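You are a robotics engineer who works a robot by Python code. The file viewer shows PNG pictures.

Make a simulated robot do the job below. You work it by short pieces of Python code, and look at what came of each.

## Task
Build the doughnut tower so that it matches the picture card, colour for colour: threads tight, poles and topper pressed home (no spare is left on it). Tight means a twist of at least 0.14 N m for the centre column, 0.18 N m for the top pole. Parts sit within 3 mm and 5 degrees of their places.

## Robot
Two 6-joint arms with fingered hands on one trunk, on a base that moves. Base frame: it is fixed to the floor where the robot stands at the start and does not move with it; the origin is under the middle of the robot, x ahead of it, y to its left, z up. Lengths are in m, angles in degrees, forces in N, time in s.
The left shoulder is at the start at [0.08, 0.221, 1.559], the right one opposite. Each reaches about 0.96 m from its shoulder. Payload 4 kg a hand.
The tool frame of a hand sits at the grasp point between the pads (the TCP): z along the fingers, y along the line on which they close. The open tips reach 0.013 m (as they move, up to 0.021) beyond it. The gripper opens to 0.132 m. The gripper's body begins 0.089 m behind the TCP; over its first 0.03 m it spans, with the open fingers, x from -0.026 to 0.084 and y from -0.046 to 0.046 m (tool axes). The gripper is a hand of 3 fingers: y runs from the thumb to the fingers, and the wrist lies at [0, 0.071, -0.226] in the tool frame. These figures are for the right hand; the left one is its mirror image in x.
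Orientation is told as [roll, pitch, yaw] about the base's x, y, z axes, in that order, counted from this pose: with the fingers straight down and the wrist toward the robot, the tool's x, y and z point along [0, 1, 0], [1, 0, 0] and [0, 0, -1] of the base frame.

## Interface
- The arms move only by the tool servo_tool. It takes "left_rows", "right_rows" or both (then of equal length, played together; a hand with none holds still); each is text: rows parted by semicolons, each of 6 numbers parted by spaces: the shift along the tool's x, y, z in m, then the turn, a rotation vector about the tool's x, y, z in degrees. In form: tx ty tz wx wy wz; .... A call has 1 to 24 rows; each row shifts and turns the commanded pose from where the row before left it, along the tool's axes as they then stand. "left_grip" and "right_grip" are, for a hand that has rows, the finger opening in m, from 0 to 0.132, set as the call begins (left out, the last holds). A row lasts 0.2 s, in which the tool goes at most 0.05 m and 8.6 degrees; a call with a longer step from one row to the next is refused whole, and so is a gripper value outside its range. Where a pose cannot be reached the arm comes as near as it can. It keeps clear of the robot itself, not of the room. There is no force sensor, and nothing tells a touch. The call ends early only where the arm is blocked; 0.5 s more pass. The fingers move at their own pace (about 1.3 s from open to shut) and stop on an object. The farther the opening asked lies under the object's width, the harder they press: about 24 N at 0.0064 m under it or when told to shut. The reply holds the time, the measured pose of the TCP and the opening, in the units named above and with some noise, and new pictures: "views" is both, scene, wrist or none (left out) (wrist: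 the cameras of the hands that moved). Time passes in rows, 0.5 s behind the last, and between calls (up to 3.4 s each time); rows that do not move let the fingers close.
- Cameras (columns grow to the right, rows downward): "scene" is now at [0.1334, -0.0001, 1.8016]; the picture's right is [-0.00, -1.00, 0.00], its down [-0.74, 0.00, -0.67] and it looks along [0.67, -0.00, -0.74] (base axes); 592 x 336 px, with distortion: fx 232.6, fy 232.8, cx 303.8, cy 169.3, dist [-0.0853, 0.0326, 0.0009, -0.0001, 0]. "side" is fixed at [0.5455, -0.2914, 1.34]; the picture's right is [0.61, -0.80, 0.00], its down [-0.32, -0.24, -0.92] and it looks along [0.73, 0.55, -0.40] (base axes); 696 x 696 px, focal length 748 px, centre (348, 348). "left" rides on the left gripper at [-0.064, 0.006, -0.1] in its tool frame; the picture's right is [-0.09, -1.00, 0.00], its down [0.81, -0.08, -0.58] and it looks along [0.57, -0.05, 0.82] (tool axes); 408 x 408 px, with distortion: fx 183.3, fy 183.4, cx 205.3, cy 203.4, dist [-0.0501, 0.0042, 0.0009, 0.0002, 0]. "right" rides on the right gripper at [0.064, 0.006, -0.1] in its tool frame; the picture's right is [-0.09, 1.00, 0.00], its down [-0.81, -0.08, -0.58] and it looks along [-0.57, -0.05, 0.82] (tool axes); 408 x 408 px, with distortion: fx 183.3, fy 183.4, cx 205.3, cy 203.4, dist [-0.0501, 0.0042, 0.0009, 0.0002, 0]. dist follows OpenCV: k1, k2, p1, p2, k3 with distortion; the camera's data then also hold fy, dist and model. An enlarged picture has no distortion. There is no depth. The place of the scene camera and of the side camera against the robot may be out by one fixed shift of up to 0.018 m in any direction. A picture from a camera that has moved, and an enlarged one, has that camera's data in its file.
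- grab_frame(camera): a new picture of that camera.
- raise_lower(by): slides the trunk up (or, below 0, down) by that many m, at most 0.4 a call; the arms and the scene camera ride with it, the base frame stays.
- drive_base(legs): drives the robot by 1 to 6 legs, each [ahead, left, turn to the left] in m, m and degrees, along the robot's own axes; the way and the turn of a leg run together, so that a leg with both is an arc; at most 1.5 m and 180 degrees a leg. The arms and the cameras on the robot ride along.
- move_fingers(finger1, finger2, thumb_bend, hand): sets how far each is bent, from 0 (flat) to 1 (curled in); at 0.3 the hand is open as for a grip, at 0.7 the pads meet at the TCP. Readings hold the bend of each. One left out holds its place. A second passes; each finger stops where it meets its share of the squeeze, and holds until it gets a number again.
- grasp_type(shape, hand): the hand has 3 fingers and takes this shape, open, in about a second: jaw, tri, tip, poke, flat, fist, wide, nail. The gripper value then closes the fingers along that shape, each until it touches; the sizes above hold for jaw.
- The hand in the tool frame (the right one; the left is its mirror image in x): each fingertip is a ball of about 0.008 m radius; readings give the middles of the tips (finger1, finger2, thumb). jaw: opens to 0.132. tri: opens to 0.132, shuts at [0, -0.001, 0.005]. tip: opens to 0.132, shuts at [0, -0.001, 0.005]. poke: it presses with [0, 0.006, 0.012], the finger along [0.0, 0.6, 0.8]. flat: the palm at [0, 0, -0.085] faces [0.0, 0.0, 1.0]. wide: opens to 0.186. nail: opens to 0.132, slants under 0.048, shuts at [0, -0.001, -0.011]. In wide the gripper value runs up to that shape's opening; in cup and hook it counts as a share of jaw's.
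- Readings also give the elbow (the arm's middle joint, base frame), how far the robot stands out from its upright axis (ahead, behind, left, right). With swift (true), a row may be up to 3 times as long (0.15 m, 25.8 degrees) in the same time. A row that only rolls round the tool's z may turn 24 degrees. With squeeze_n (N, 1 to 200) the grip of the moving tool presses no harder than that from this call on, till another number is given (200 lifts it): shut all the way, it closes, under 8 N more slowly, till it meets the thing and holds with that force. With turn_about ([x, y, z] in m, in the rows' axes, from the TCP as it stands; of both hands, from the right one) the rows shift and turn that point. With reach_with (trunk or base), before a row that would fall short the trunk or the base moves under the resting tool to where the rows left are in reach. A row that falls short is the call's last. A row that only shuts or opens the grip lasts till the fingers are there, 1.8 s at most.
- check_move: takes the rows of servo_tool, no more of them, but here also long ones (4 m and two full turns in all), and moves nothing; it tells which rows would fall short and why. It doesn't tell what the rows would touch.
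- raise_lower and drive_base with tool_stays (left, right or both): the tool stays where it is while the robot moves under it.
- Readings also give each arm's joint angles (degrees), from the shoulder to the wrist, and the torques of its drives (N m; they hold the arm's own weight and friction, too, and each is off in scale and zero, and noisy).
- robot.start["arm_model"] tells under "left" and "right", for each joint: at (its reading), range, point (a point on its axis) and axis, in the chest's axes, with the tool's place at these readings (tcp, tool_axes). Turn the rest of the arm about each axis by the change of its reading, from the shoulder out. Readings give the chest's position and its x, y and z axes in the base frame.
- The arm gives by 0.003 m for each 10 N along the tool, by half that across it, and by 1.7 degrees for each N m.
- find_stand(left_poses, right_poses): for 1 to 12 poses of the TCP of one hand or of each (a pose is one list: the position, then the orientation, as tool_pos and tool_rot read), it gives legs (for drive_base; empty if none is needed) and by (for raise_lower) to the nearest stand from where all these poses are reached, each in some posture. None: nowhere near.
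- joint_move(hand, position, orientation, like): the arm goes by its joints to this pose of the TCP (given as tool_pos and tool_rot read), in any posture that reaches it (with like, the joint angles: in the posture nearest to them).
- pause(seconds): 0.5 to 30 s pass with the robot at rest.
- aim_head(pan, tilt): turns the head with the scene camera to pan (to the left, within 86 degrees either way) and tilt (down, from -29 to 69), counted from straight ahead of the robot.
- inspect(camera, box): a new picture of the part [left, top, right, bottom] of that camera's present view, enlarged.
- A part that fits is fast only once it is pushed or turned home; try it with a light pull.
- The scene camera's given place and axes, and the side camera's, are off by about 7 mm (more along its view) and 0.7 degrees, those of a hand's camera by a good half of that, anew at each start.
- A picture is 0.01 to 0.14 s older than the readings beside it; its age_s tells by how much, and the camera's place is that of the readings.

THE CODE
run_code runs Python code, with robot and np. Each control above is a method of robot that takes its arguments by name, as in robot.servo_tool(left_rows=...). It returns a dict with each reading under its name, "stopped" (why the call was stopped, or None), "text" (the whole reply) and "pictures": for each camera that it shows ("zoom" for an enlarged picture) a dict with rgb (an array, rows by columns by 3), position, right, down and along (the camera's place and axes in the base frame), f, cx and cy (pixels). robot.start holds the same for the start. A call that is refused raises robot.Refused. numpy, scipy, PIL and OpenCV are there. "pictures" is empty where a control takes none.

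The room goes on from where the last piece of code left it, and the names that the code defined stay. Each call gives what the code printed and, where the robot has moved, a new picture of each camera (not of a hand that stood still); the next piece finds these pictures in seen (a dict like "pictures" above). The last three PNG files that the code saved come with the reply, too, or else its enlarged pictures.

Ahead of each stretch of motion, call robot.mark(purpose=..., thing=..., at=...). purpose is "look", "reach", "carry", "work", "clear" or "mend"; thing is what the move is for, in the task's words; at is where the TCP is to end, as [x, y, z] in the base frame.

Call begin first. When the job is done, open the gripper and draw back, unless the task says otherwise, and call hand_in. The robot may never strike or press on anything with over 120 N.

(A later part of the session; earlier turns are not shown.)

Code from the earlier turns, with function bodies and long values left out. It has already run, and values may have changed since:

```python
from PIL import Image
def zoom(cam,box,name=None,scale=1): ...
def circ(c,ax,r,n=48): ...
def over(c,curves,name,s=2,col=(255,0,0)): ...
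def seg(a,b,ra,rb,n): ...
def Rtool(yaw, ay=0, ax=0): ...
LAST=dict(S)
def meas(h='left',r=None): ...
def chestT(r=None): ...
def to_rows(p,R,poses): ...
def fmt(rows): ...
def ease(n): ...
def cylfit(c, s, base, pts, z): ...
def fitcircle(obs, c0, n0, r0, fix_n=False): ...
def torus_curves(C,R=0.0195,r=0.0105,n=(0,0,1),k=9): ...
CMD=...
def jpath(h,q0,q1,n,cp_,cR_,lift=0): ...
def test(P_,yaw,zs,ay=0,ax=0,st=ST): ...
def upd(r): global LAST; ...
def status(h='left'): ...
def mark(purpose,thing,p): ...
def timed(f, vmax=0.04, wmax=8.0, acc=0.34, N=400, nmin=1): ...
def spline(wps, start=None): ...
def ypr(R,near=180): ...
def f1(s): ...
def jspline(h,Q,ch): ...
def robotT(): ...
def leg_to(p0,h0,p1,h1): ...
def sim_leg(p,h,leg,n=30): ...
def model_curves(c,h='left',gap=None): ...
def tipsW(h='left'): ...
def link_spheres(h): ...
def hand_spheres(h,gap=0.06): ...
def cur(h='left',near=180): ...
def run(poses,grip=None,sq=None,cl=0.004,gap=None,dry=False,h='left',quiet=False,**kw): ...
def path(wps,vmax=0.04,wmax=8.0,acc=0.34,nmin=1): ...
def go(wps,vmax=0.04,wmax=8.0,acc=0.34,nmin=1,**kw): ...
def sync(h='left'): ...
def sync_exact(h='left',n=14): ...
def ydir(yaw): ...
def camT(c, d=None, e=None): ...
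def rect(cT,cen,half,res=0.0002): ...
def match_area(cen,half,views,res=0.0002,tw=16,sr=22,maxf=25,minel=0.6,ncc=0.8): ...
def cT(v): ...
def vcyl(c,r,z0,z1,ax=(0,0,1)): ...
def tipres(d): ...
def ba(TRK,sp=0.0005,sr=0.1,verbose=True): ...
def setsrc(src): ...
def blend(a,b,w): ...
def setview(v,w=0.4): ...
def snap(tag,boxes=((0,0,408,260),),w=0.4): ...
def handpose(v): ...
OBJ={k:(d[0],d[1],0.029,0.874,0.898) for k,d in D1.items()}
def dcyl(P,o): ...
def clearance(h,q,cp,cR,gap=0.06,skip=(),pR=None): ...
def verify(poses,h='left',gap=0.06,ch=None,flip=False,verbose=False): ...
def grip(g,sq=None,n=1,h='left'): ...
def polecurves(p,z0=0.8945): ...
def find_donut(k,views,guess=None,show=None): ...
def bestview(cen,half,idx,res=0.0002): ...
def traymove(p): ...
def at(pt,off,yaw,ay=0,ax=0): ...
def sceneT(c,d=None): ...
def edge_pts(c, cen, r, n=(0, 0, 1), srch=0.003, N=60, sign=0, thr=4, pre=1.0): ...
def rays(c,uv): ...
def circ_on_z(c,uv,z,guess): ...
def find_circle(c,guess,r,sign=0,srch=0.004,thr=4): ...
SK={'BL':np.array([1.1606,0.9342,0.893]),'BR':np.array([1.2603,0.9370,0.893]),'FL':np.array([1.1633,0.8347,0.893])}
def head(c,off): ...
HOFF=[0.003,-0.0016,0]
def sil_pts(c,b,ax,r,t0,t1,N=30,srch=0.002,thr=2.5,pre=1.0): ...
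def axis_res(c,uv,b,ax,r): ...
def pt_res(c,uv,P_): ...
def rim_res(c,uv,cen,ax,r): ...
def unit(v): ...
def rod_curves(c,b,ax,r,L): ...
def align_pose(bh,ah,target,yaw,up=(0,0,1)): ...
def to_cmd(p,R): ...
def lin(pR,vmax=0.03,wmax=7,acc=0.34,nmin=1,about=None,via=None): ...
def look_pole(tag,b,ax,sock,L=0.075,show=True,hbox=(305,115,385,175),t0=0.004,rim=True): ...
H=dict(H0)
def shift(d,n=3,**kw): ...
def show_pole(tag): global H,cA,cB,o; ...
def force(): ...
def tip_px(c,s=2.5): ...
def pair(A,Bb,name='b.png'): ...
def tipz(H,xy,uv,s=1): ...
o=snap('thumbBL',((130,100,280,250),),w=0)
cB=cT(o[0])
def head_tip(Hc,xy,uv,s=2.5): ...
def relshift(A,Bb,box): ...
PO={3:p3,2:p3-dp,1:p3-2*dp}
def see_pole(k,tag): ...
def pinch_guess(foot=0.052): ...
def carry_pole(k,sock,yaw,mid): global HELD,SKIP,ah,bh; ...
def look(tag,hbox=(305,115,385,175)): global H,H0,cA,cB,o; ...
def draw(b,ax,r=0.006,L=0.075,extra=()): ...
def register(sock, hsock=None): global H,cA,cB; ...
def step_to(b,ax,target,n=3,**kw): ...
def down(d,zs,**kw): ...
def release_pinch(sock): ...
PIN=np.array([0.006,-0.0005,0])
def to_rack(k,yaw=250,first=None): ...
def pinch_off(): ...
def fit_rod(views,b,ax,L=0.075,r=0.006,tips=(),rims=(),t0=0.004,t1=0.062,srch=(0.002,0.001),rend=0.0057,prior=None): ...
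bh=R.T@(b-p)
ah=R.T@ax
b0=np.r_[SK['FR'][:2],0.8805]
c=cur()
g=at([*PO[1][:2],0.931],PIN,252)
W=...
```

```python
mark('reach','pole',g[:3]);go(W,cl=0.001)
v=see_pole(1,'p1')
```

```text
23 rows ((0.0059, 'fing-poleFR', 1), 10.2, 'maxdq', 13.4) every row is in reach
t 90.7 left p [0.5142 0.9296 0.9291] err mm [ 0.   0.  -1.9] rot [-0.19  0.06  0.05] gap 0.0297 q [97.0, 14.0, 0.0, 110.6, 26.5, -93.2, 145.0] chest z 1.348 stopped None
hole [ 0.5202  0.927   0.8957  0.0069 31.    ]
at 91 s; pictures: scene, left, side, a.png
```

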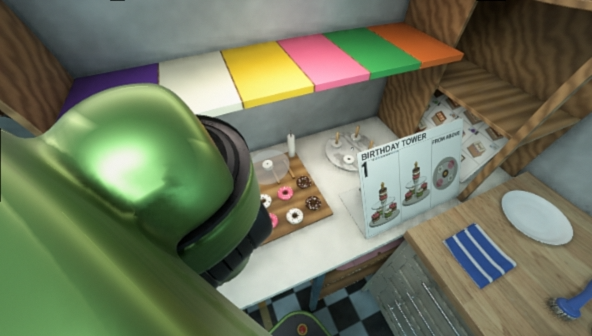

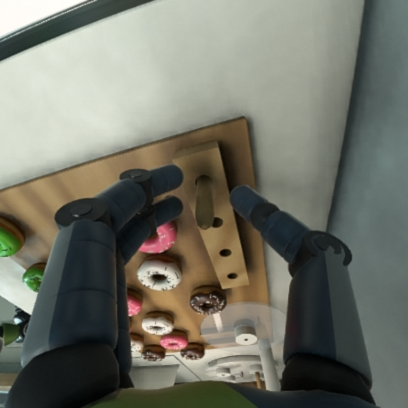

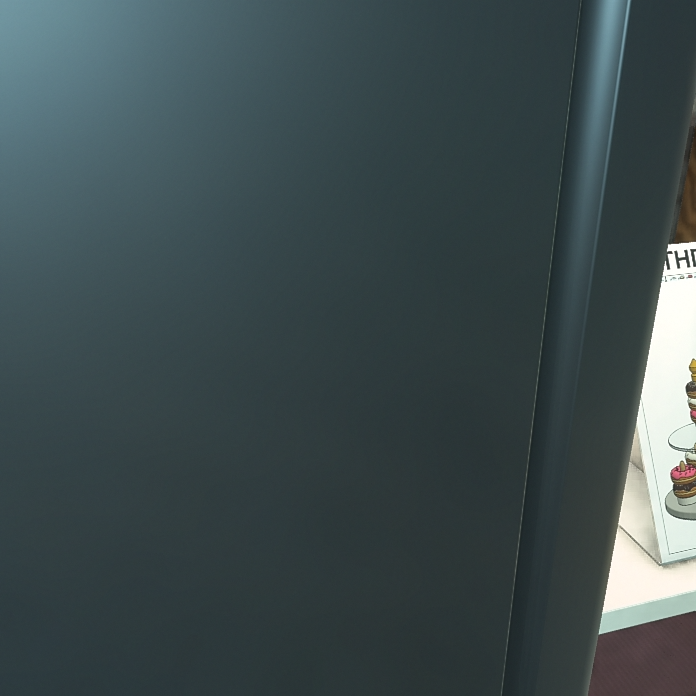

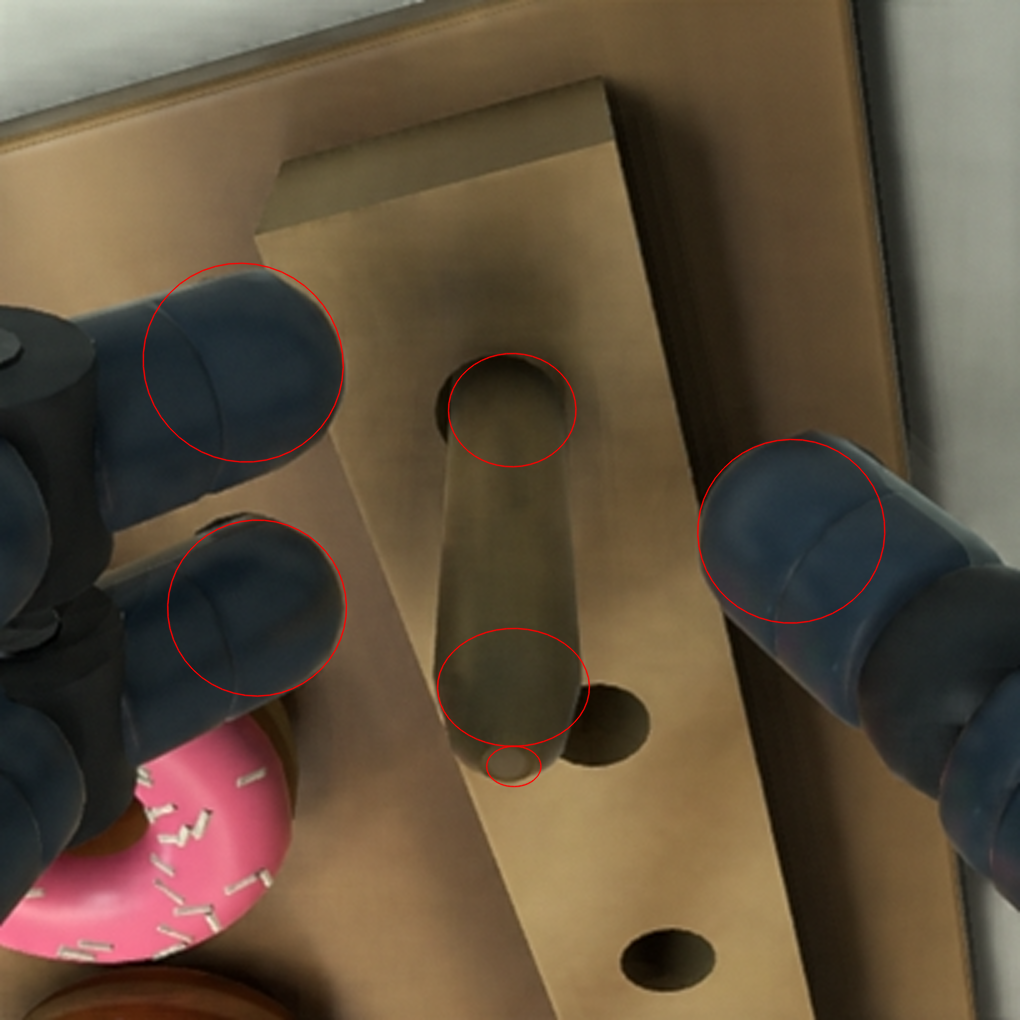

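```python
Hc=zoom('scene',(315,120,380,175));Hh=sceneT(Hc);Hh=dict(Hh);Hh['position']=Hh['position']-np.array(HOFF)
s2=find_circle(Hh,SK['FL'],0.0217);print(s2);Hh['position']=Hh['position']+np.r_[(SK['FL']-s2[:3])[:2],0]
over(Hh,[circ(np.r_[SK[k][:2],0.9555],(0,0,1),0.002) for k in('BL','BR','FR')]+[circ(SK[k],(0,0,1),0.0217) for k in SK],'b.png',2.5)
mark('reach','pole',CMD['left'][0])
upd(robot.move_fingers(finger2=0.75,thumb_bend=0.685,hand='left'));status();print(LAST['left_fingertips'],LAST['left_bend'])
v=see_pole(1,'p1g')
```

```text
[ 1.1629  0.8338  0.893   0.0219 43.    ]
t 92.1 left p [0.5148 0.9294 0.9289] err mm [ 0.5 -0.2 -2.1] rot [-0.19  0.06  0.05] gap 0.0222 q [96.9, 14.0, 0.0, 110.6, 26.5, -93.2, 145.0] chest z 1.348 stopped None
[[-0.0117, 0.023, 0.0056], [0.0125, 0.0079, 0.0018], [-0.0009, -0.0134, 0.0041]] [0.61, 0.71, 0.67]
hole [ 0.5201  0.9275  0.8957  0.0074 26.    ]
at 92 s; pictures: scene, left, side, b.png, a.png
```

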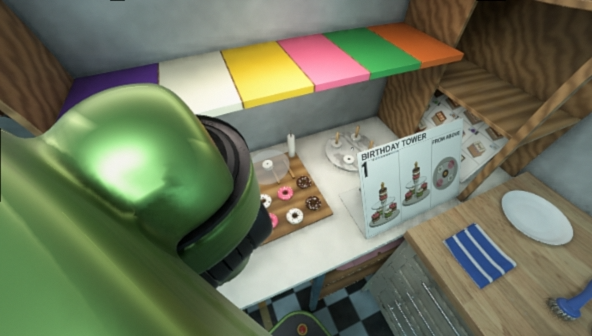

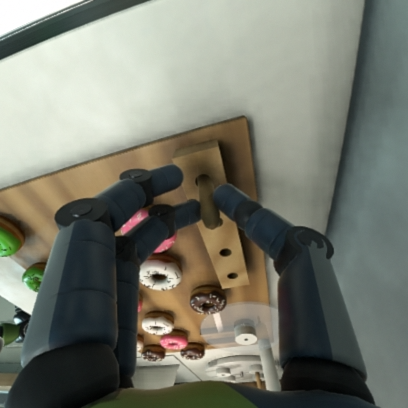

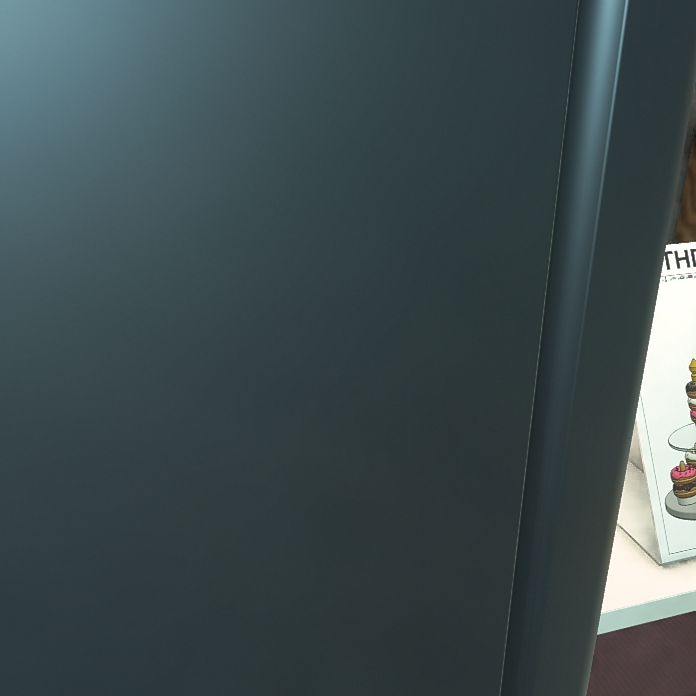

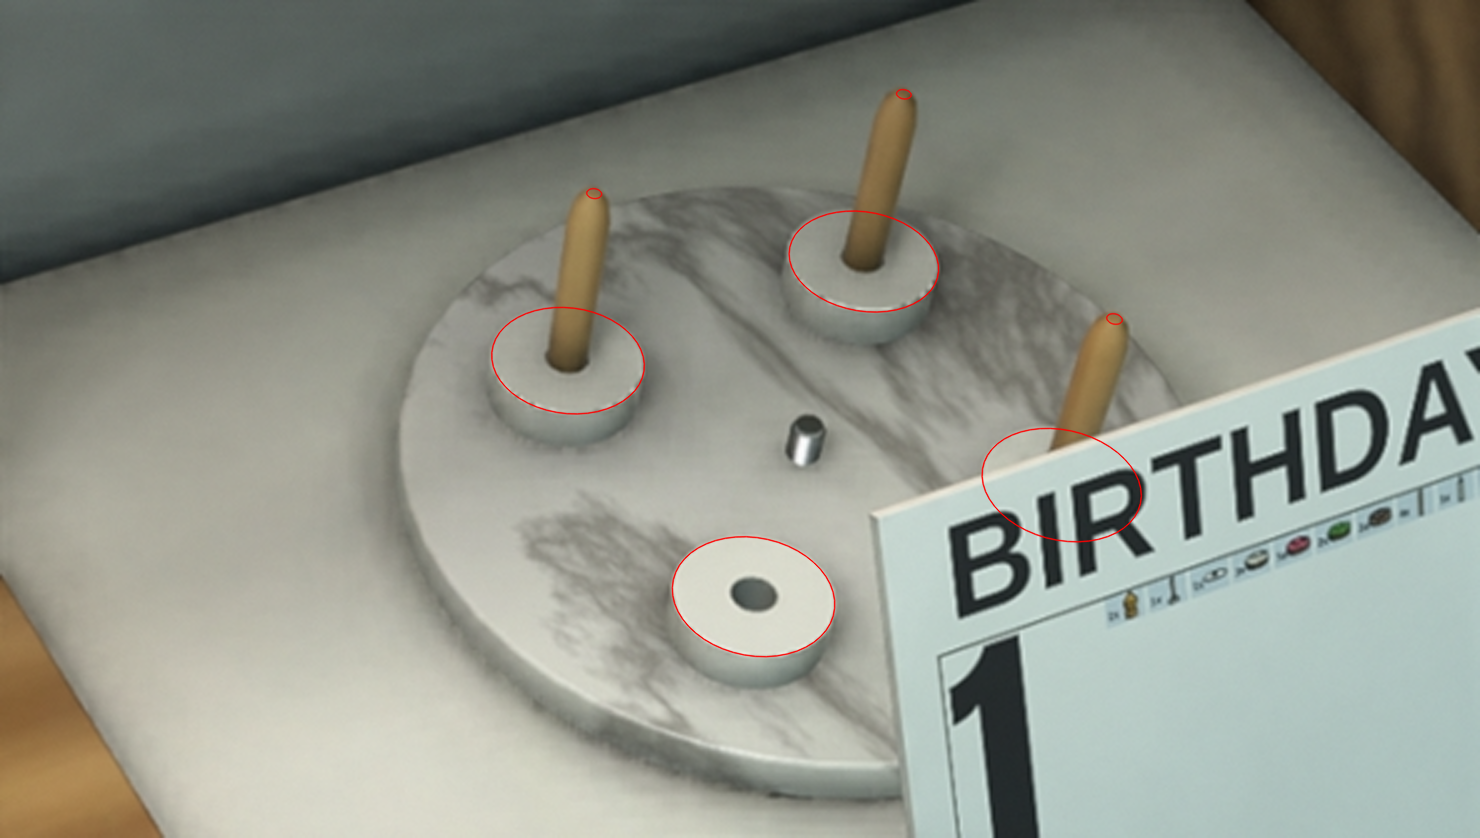

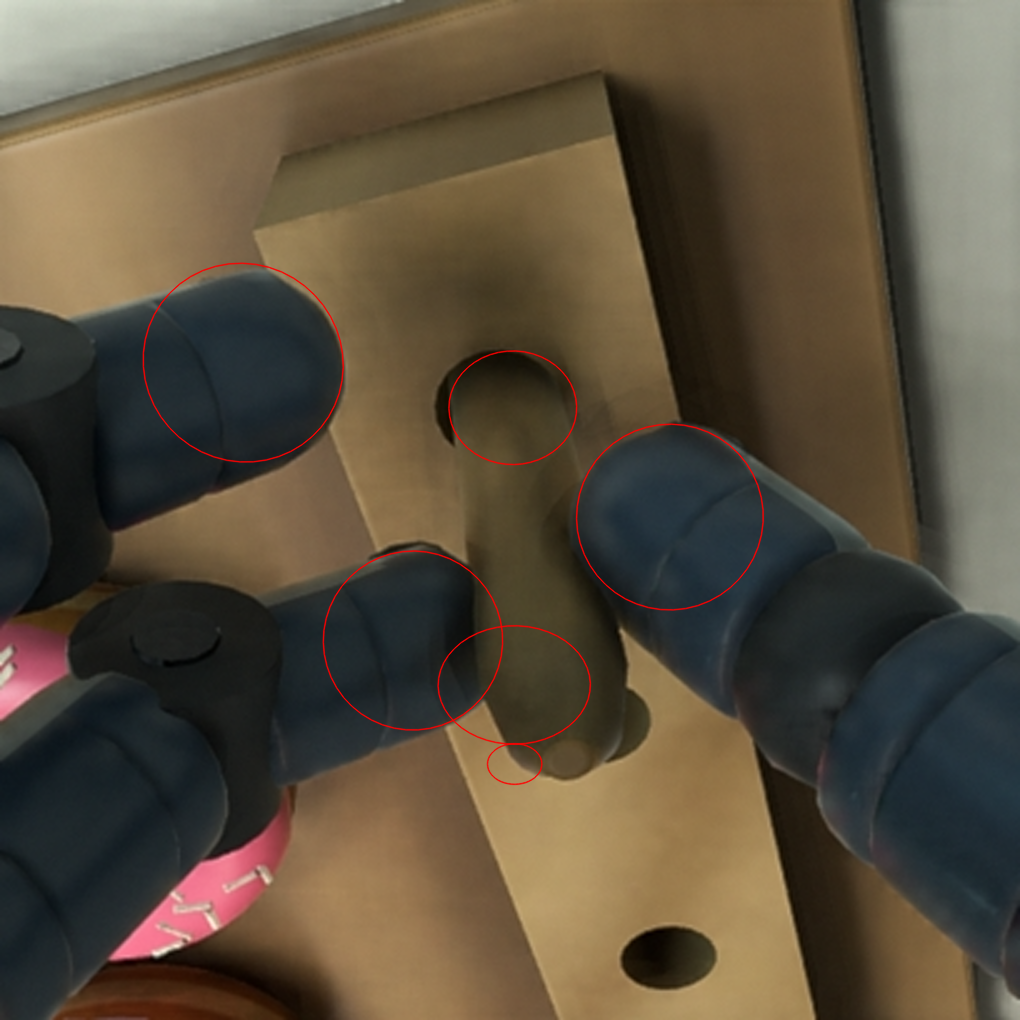

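```python
carry_pole(1,'FL',175,[[1.09,0.832,0.975,184]])
print(LAST['left_fingertips'])
look('FL');p,R=register('FL','FL')
b=p+R@bh;ax=R@ah
draw(b,ax)
```

```text
[175.1073  -2.7781   4.4238]
20 rows ((0.0105, 'held-sockFL', 20), 10.7, 'maxdq', 7.3) every row is in reach
t 97.5 left p [1.1606 0.8423 0.9605] err mm [0.7 1.7 1.5] rot [ 0.02  0.02 -0.04] gap 0.0207 q [24.0, 29.4, 0.0, 91.0, 29.9, -86.2, 138.1] chest z 1.35 stopped None
[[-0.0117, 0.023, 0.0056], [0.0119, 0.01, 0.0029], [0.0001, -0.0105, 0.0033]]
hand off [ 0.5 -0.6  0. ] r 0.02167 40.0 head [0.1 0.8 0. ]
at 98 s; pictures: scene, left, side, a.png, b.png
```

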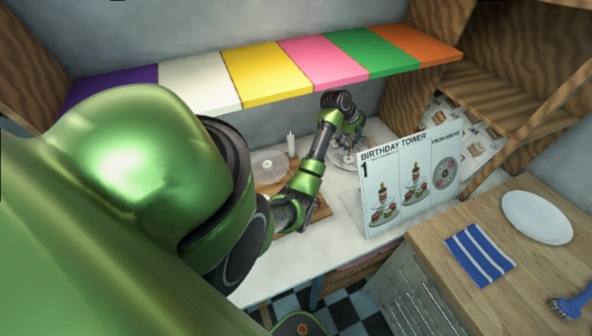

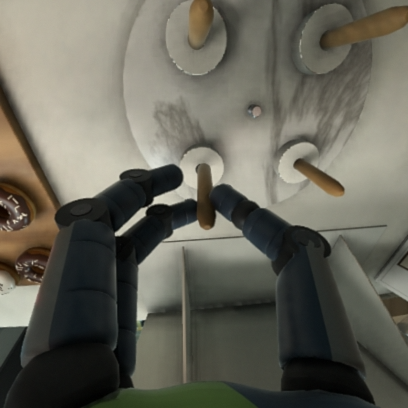

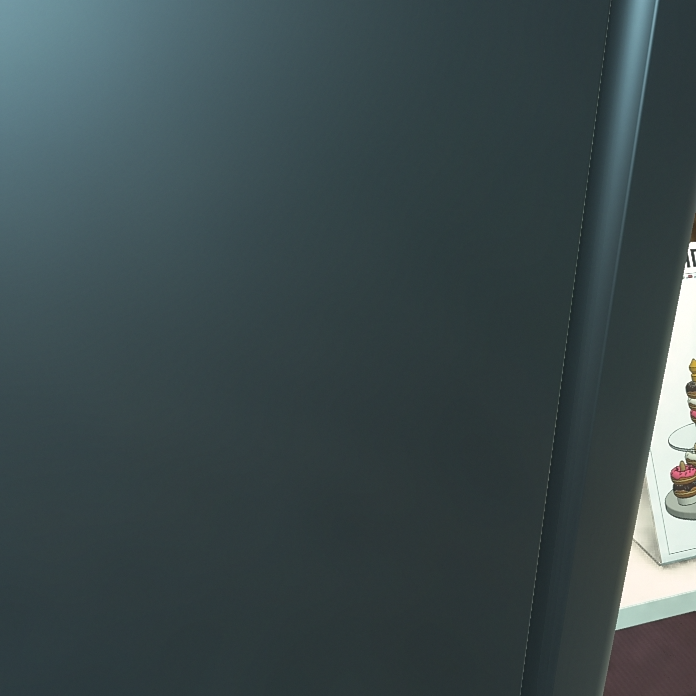

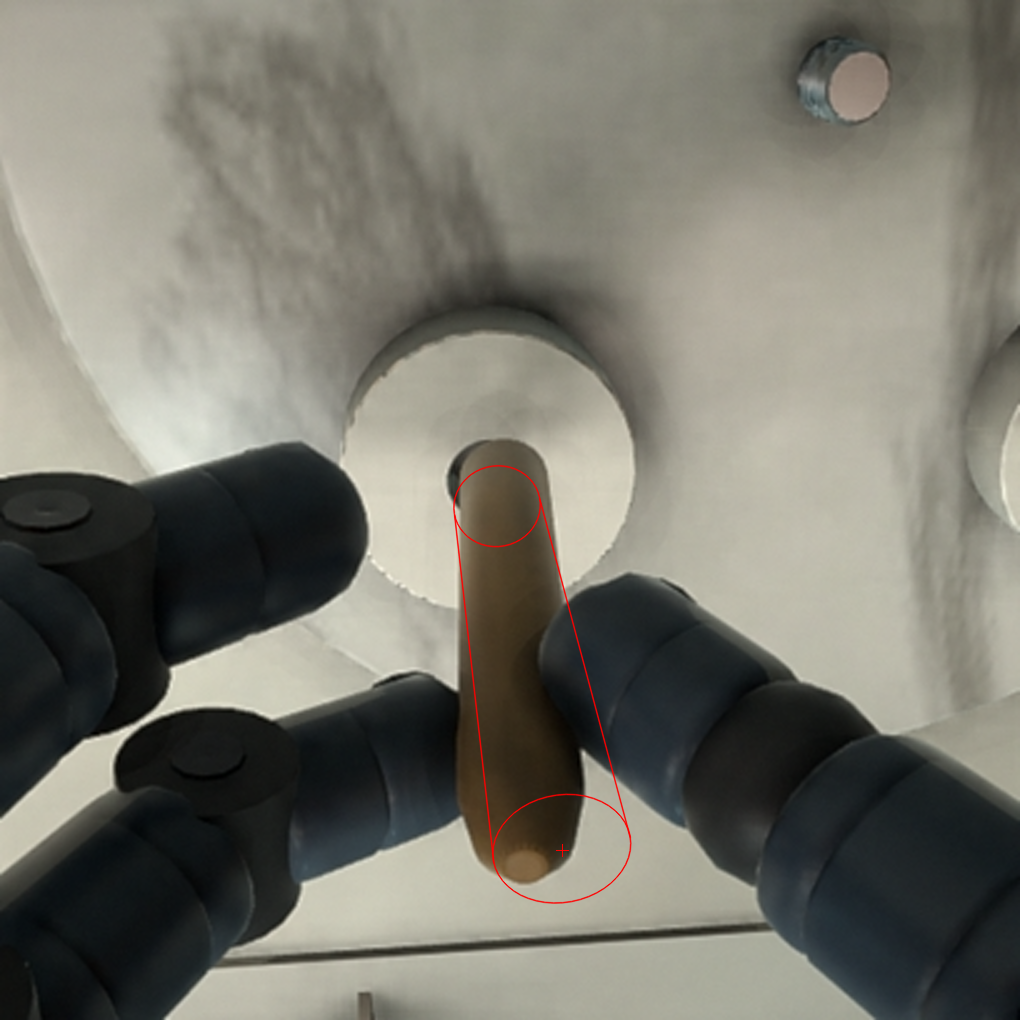

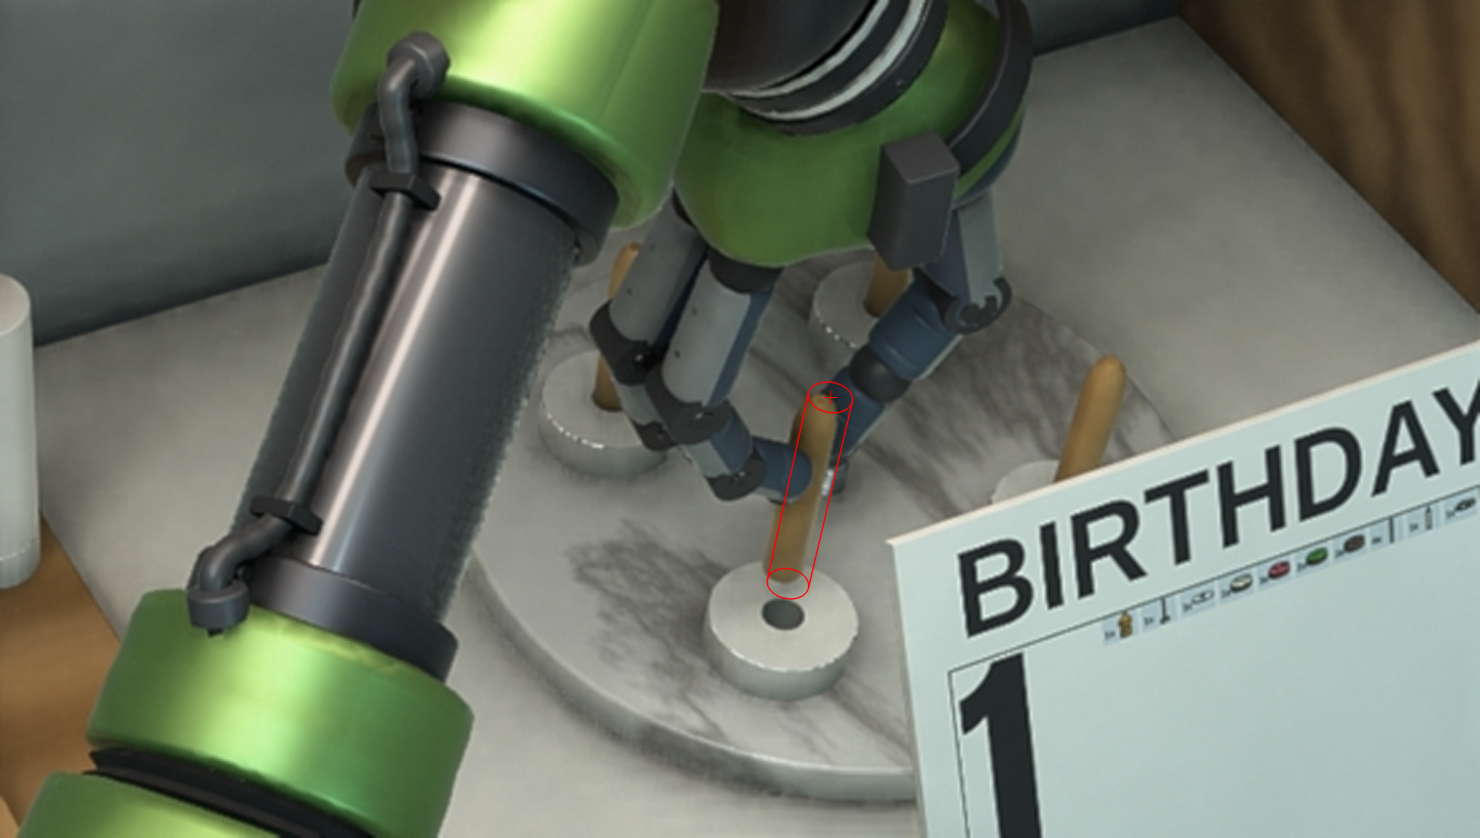

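```python
bh,ah=pinch_guess();b=p+R@bh;ax=R@ah
b,ax=fit_rod([cB,H],b,ax,tips=[(cB,np.array([526,865])/2.5),(H,np.array([822,400])/2.5)],rims=[(cB,np.array([[500,438],[470,452],[535,452]])/2.5),(H,np.array([[785,583],[770,576],[800,578]])/2.5)],srch=(0.003,0.002,0.001))
bh=R.T@(b-p);ah=R.T@ax;print(bh,ah,b-SK['FL']);pinch_off()
draw(b,ax)
```

```text
foot [1.1646 0.8408 0.9071] tilt [-3.3 -4.3] inliers 64 / 124
[0.0033 0.0006 0.0535] [ 0.0309 -0.0262 -0.9992] [0.0013 0.0061 0.0141]
pole off the pinch line mm 0.8 along -1.0
at 98 s; pictures: a.png, b.png
```

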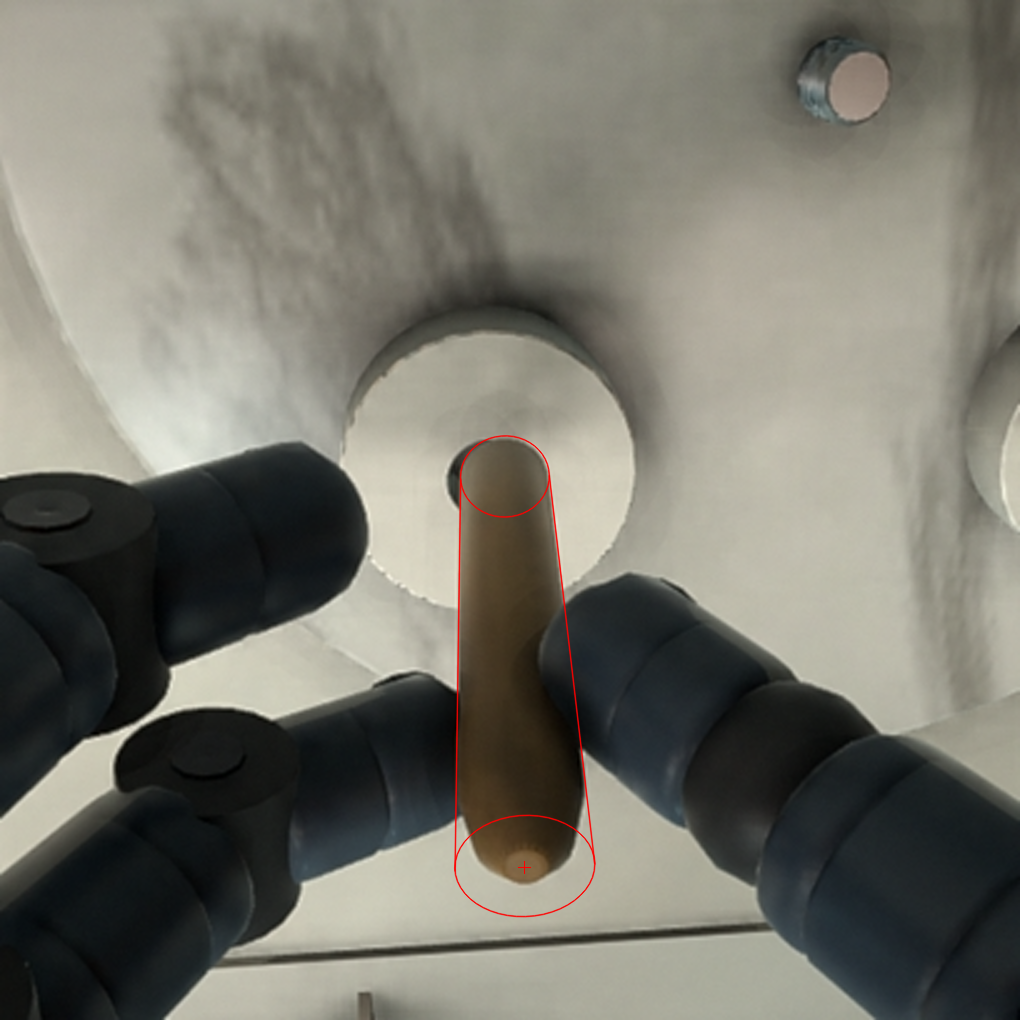

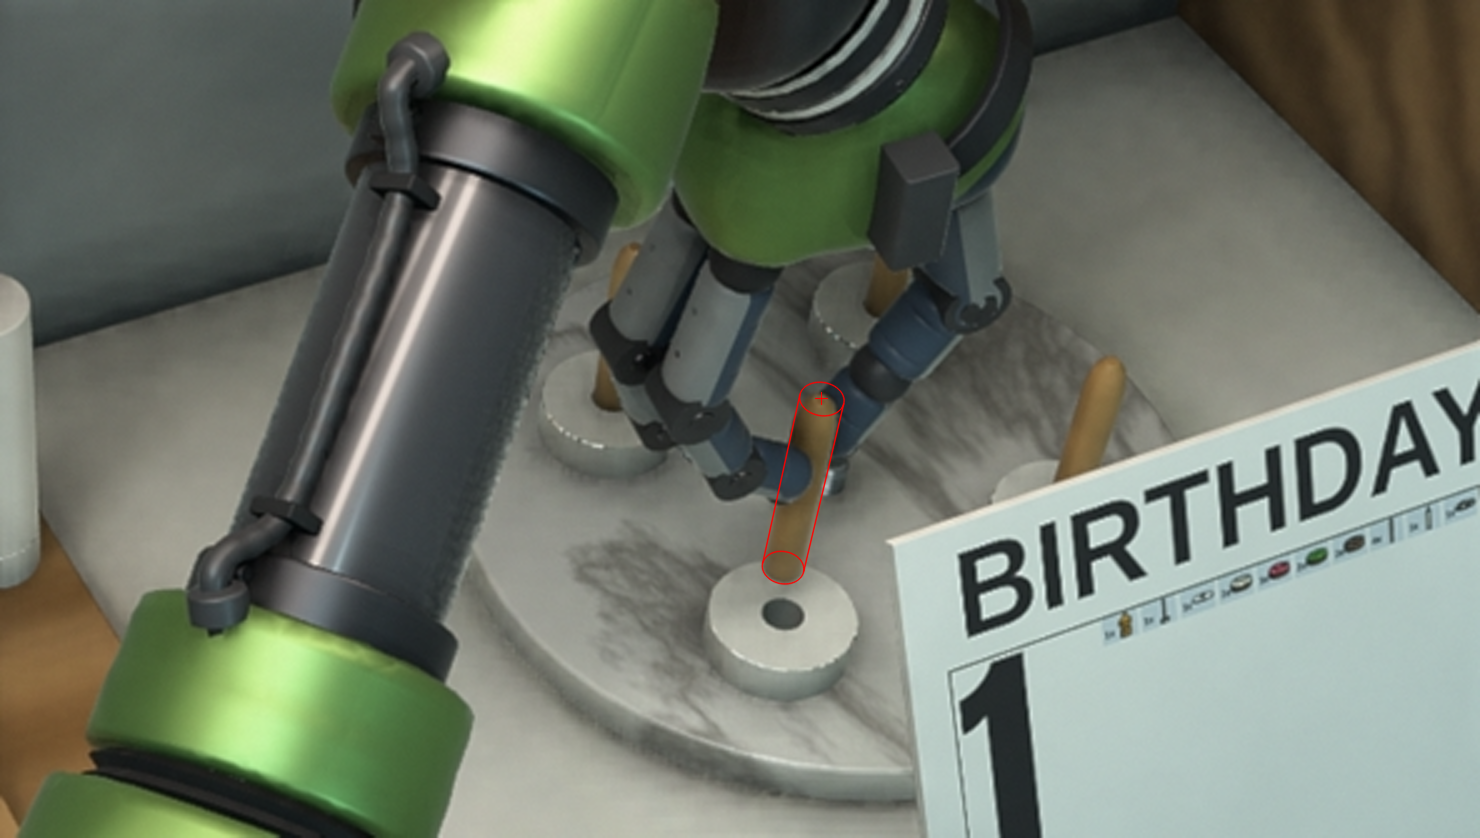

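```python
HELD=seg(bh+ah*0.006,bh+ah*0.069,0.006,0.006,8);SKIP={'sockFL','marble'}
mark('carry','pole',np.r_[SK['FL'][:2],0.951])
step_to(b,ax,SK['FL']+[0,0,0.005],3,cl=0.001)
look('FL2');p,R=register('FL','FL');b=p+R@bh;ax=R@ah;print(b-SK['FL'])
b,ax=fit_rod([cB,H],b,ax,prior=lambda b_,a_:np.r_[(b_[2]-(p+R@bh)[2])*3]);print(b-SK['FL'])
draw(b,ax)
```

```text
3 rows ((0.0501, 'wrist-shelf', 1), 27.7, 'maxdq', 2.8) every row is in reach
t 99.0 left p [1.1614 0.84   0.9505] err mm [-0.3  1.5  0.7] rot [-0.22 -0.07 -0.09] gap 0.0207 q [24.2, 31.9, 0.0, 85.7, 30.8, -88.2, 139.7] chest z 1.35 stopped None
hand off [ 0.5 -0.4  0. ] r 0.02176 46.0 head [0.  0.8 0. ]
[-0.001  -0.0003  0.0042]
foot [1.1621 0.8344 0.8972] tilt [0.1 0.4] inliers 76 / 111
[-0.0012 -0.0003  0.0042]
at 99 s; pictures: scene, left, side, a.png, b.png
```

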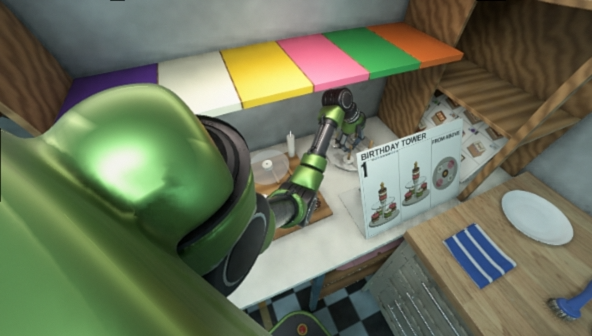

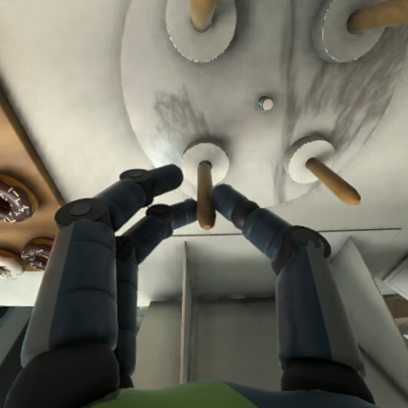

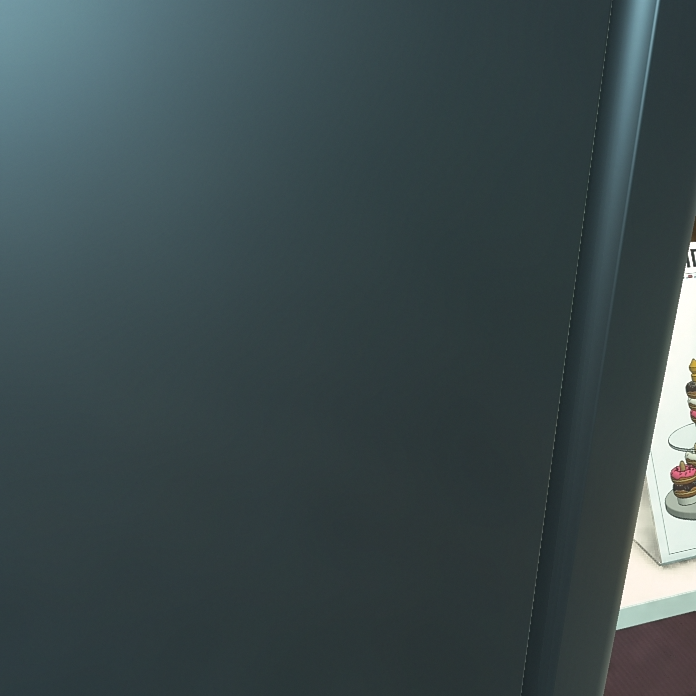

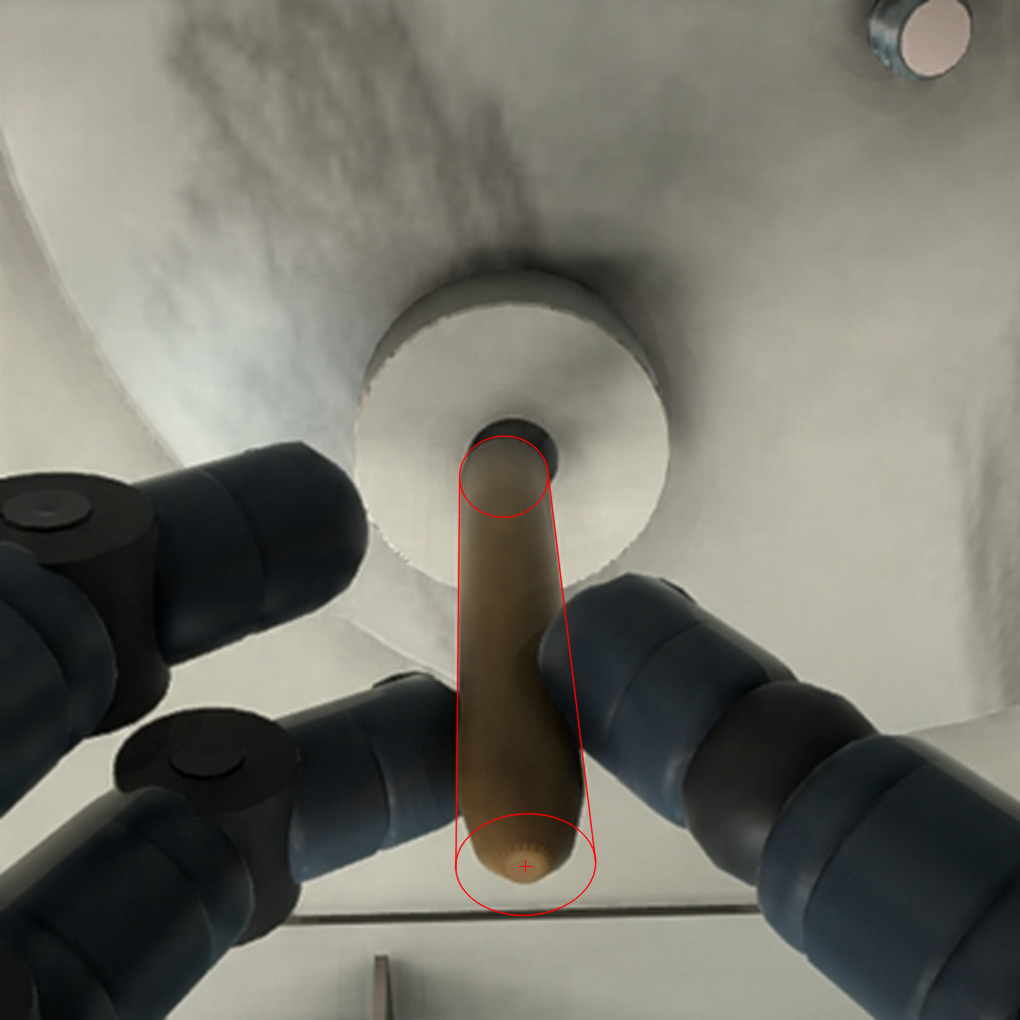

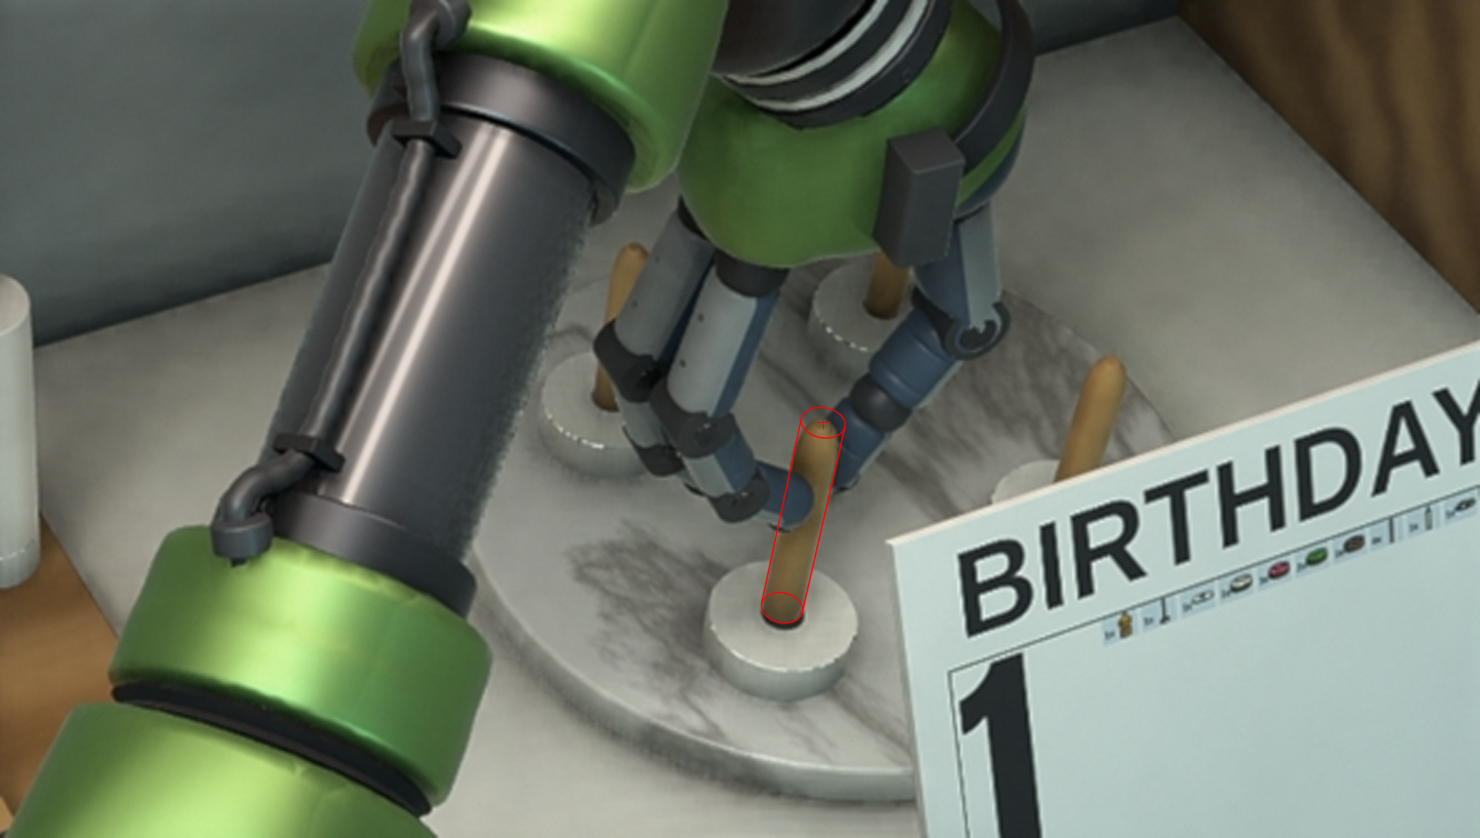

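```python
print(force());mark('carry','pole',CMD['left'][0]-[0,0,0.011])
down(SK['FL']-b,(0.001,0.004,0.008,0.011),cl=-0.02);print(force(),LAST['left_fingertips'])
look('FL3');p,R=register('FL','FL');b=p+R@bh;ax=R@ah;print(b-SK['FL'])
draw(b,ax)
```

```text
[20.31  8.08]
4 rows ((0.0499, 'fing-poleFR', 4), 27.9, 'maxdq', 0.5) every row is in reach
t 100.2 left p [1.1626 0.8392 0.9456] err mm [-0.2  0.3  6.8] rot [ 0.04 -0.49  0.12] gap 0.0203 q [24.1, 31.9, 0.0, 84.7, 30.9, -87.0, 139.2] chest z 1.349 stopped None
[15.2   4.37] [[-0.0117, 0.023, 0.0056], [0.0124, 0.0105, 0.002], [-0.0003, -0.0111, 0.0033]]
hand off [ 1.2 -0.5  0. ] r 0.02168 41.0 head [0.3 0.9 0. ]
[ 0.0013 -0.001  -0.0007]
at 100 s; pictures: scene, left, side, a.png, b.png
```

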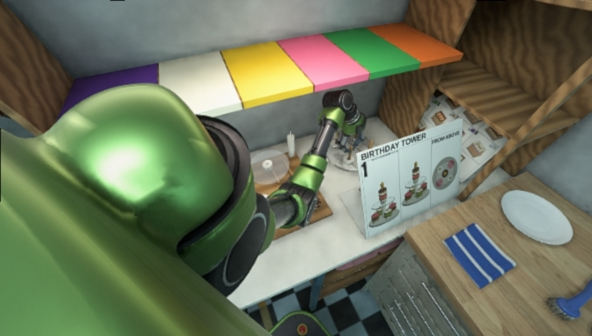

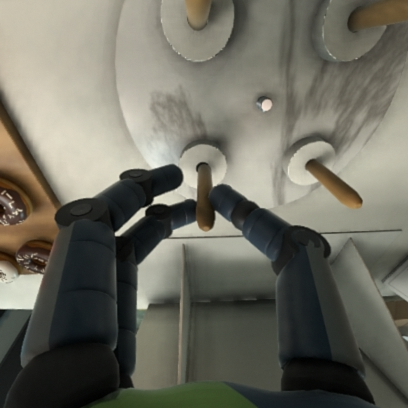

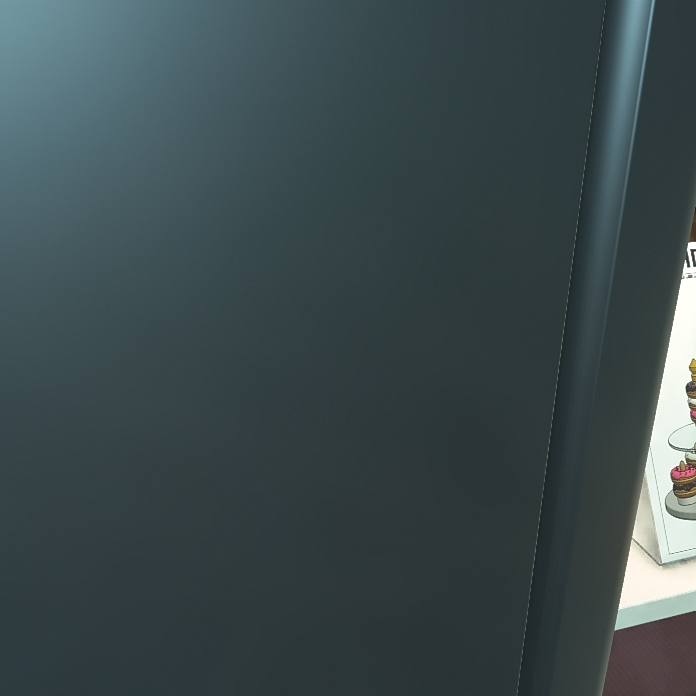

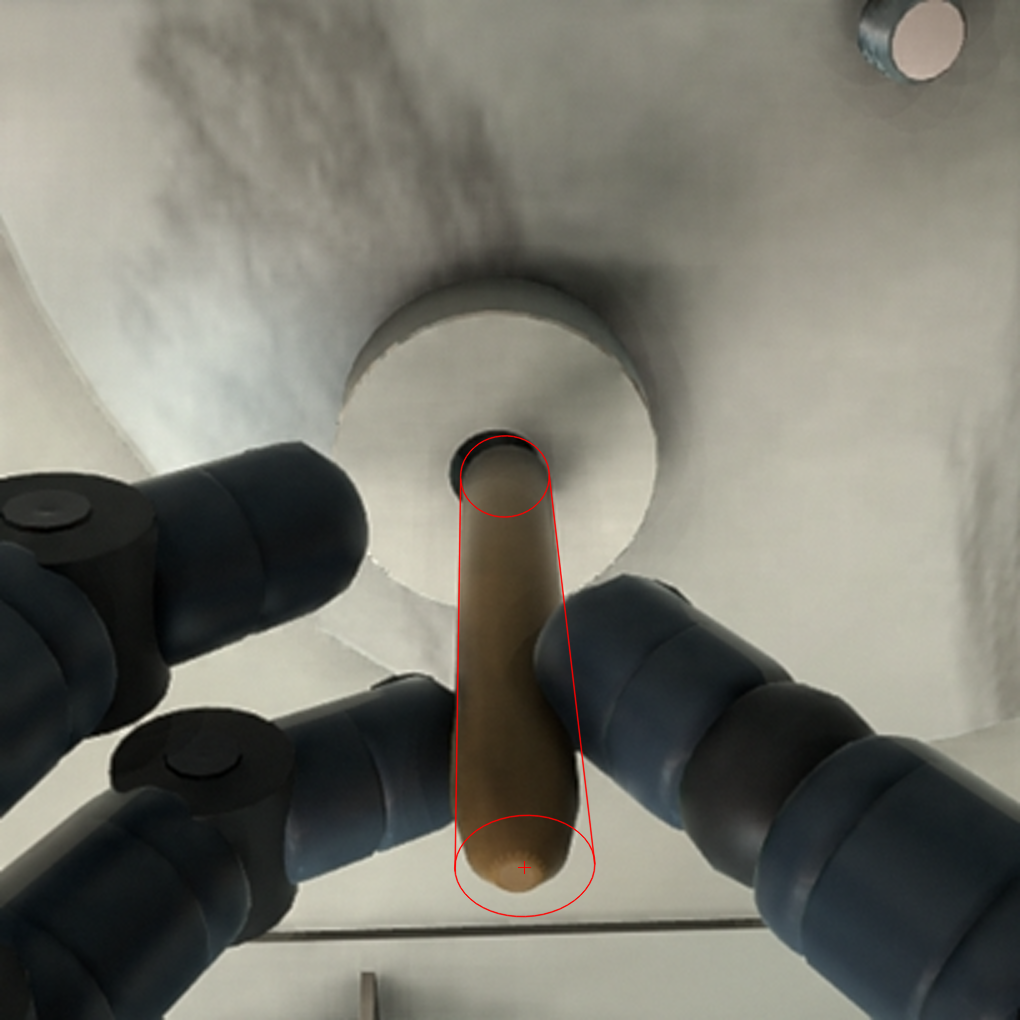

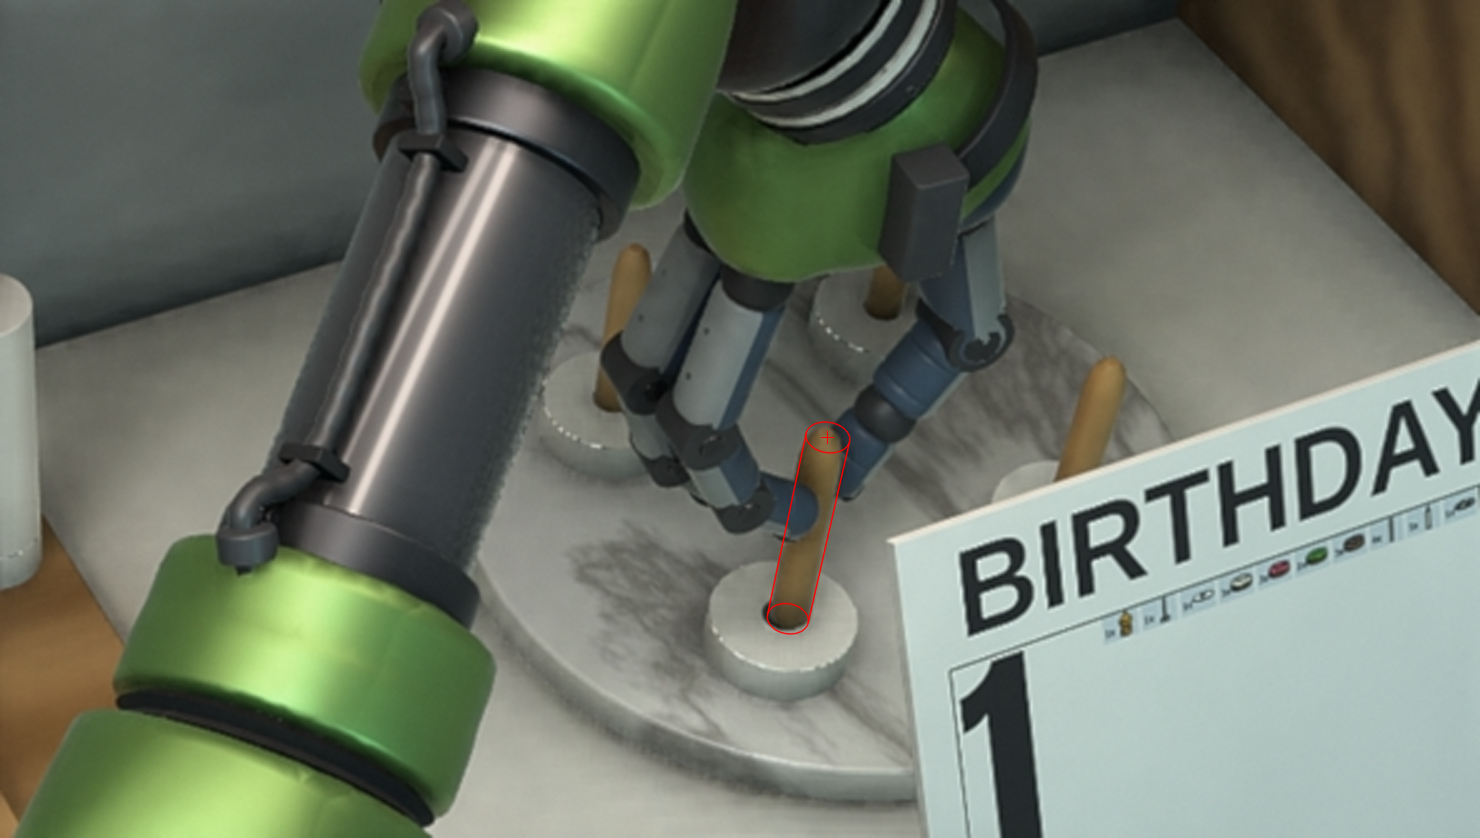

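```python
mark('mend','pole',CMD['left'][0])
d=SK['FL']-b;pc,Rc=CMD['left']
run([(pc+np.array([d[0]*k,d[1]*k,z]),Rc) for k,z in((0.3,0.004),(1,0.0055),(1,0.004),(1,0.002),(1,0))],cl=-0.02);print(force(),LAST['left_fingertips'])
look('FL4');p,R=register('FL','FL');b=p+R@bh;ax=R@ah;print(b-SK['FL'])
draw(b,ax)
```

```text
5 rows ((0.0511, 'fing-poleFR', 5), 28.4, 'maxdq', 0.3) every row is in reach
t 101.4 left p [1.1609 0.8404 0.9449] err mm [-0.5  0.6  6.1] rot [ 0.04 -0.49  0.12] gap 0.0203 q [24.3, 31.8, 0.0, 84.7, 31.0, -87.0, 139.0] chest z 1.348 stopped None
[13.47  4.34] [[-0.0117, 0.023, 0.0056], [0.0124, 0.0105, 0.002], [-0.0002, -0.01, 0.0024]]
hand off [ 1.8 -0.2  0. ] r 0.0217 44.0 head [0.3 0.9 0. ]
[ 0.0003  0.0006 -0.0014]
at 101 s; pictures: scene, side, a.png, b.png
```

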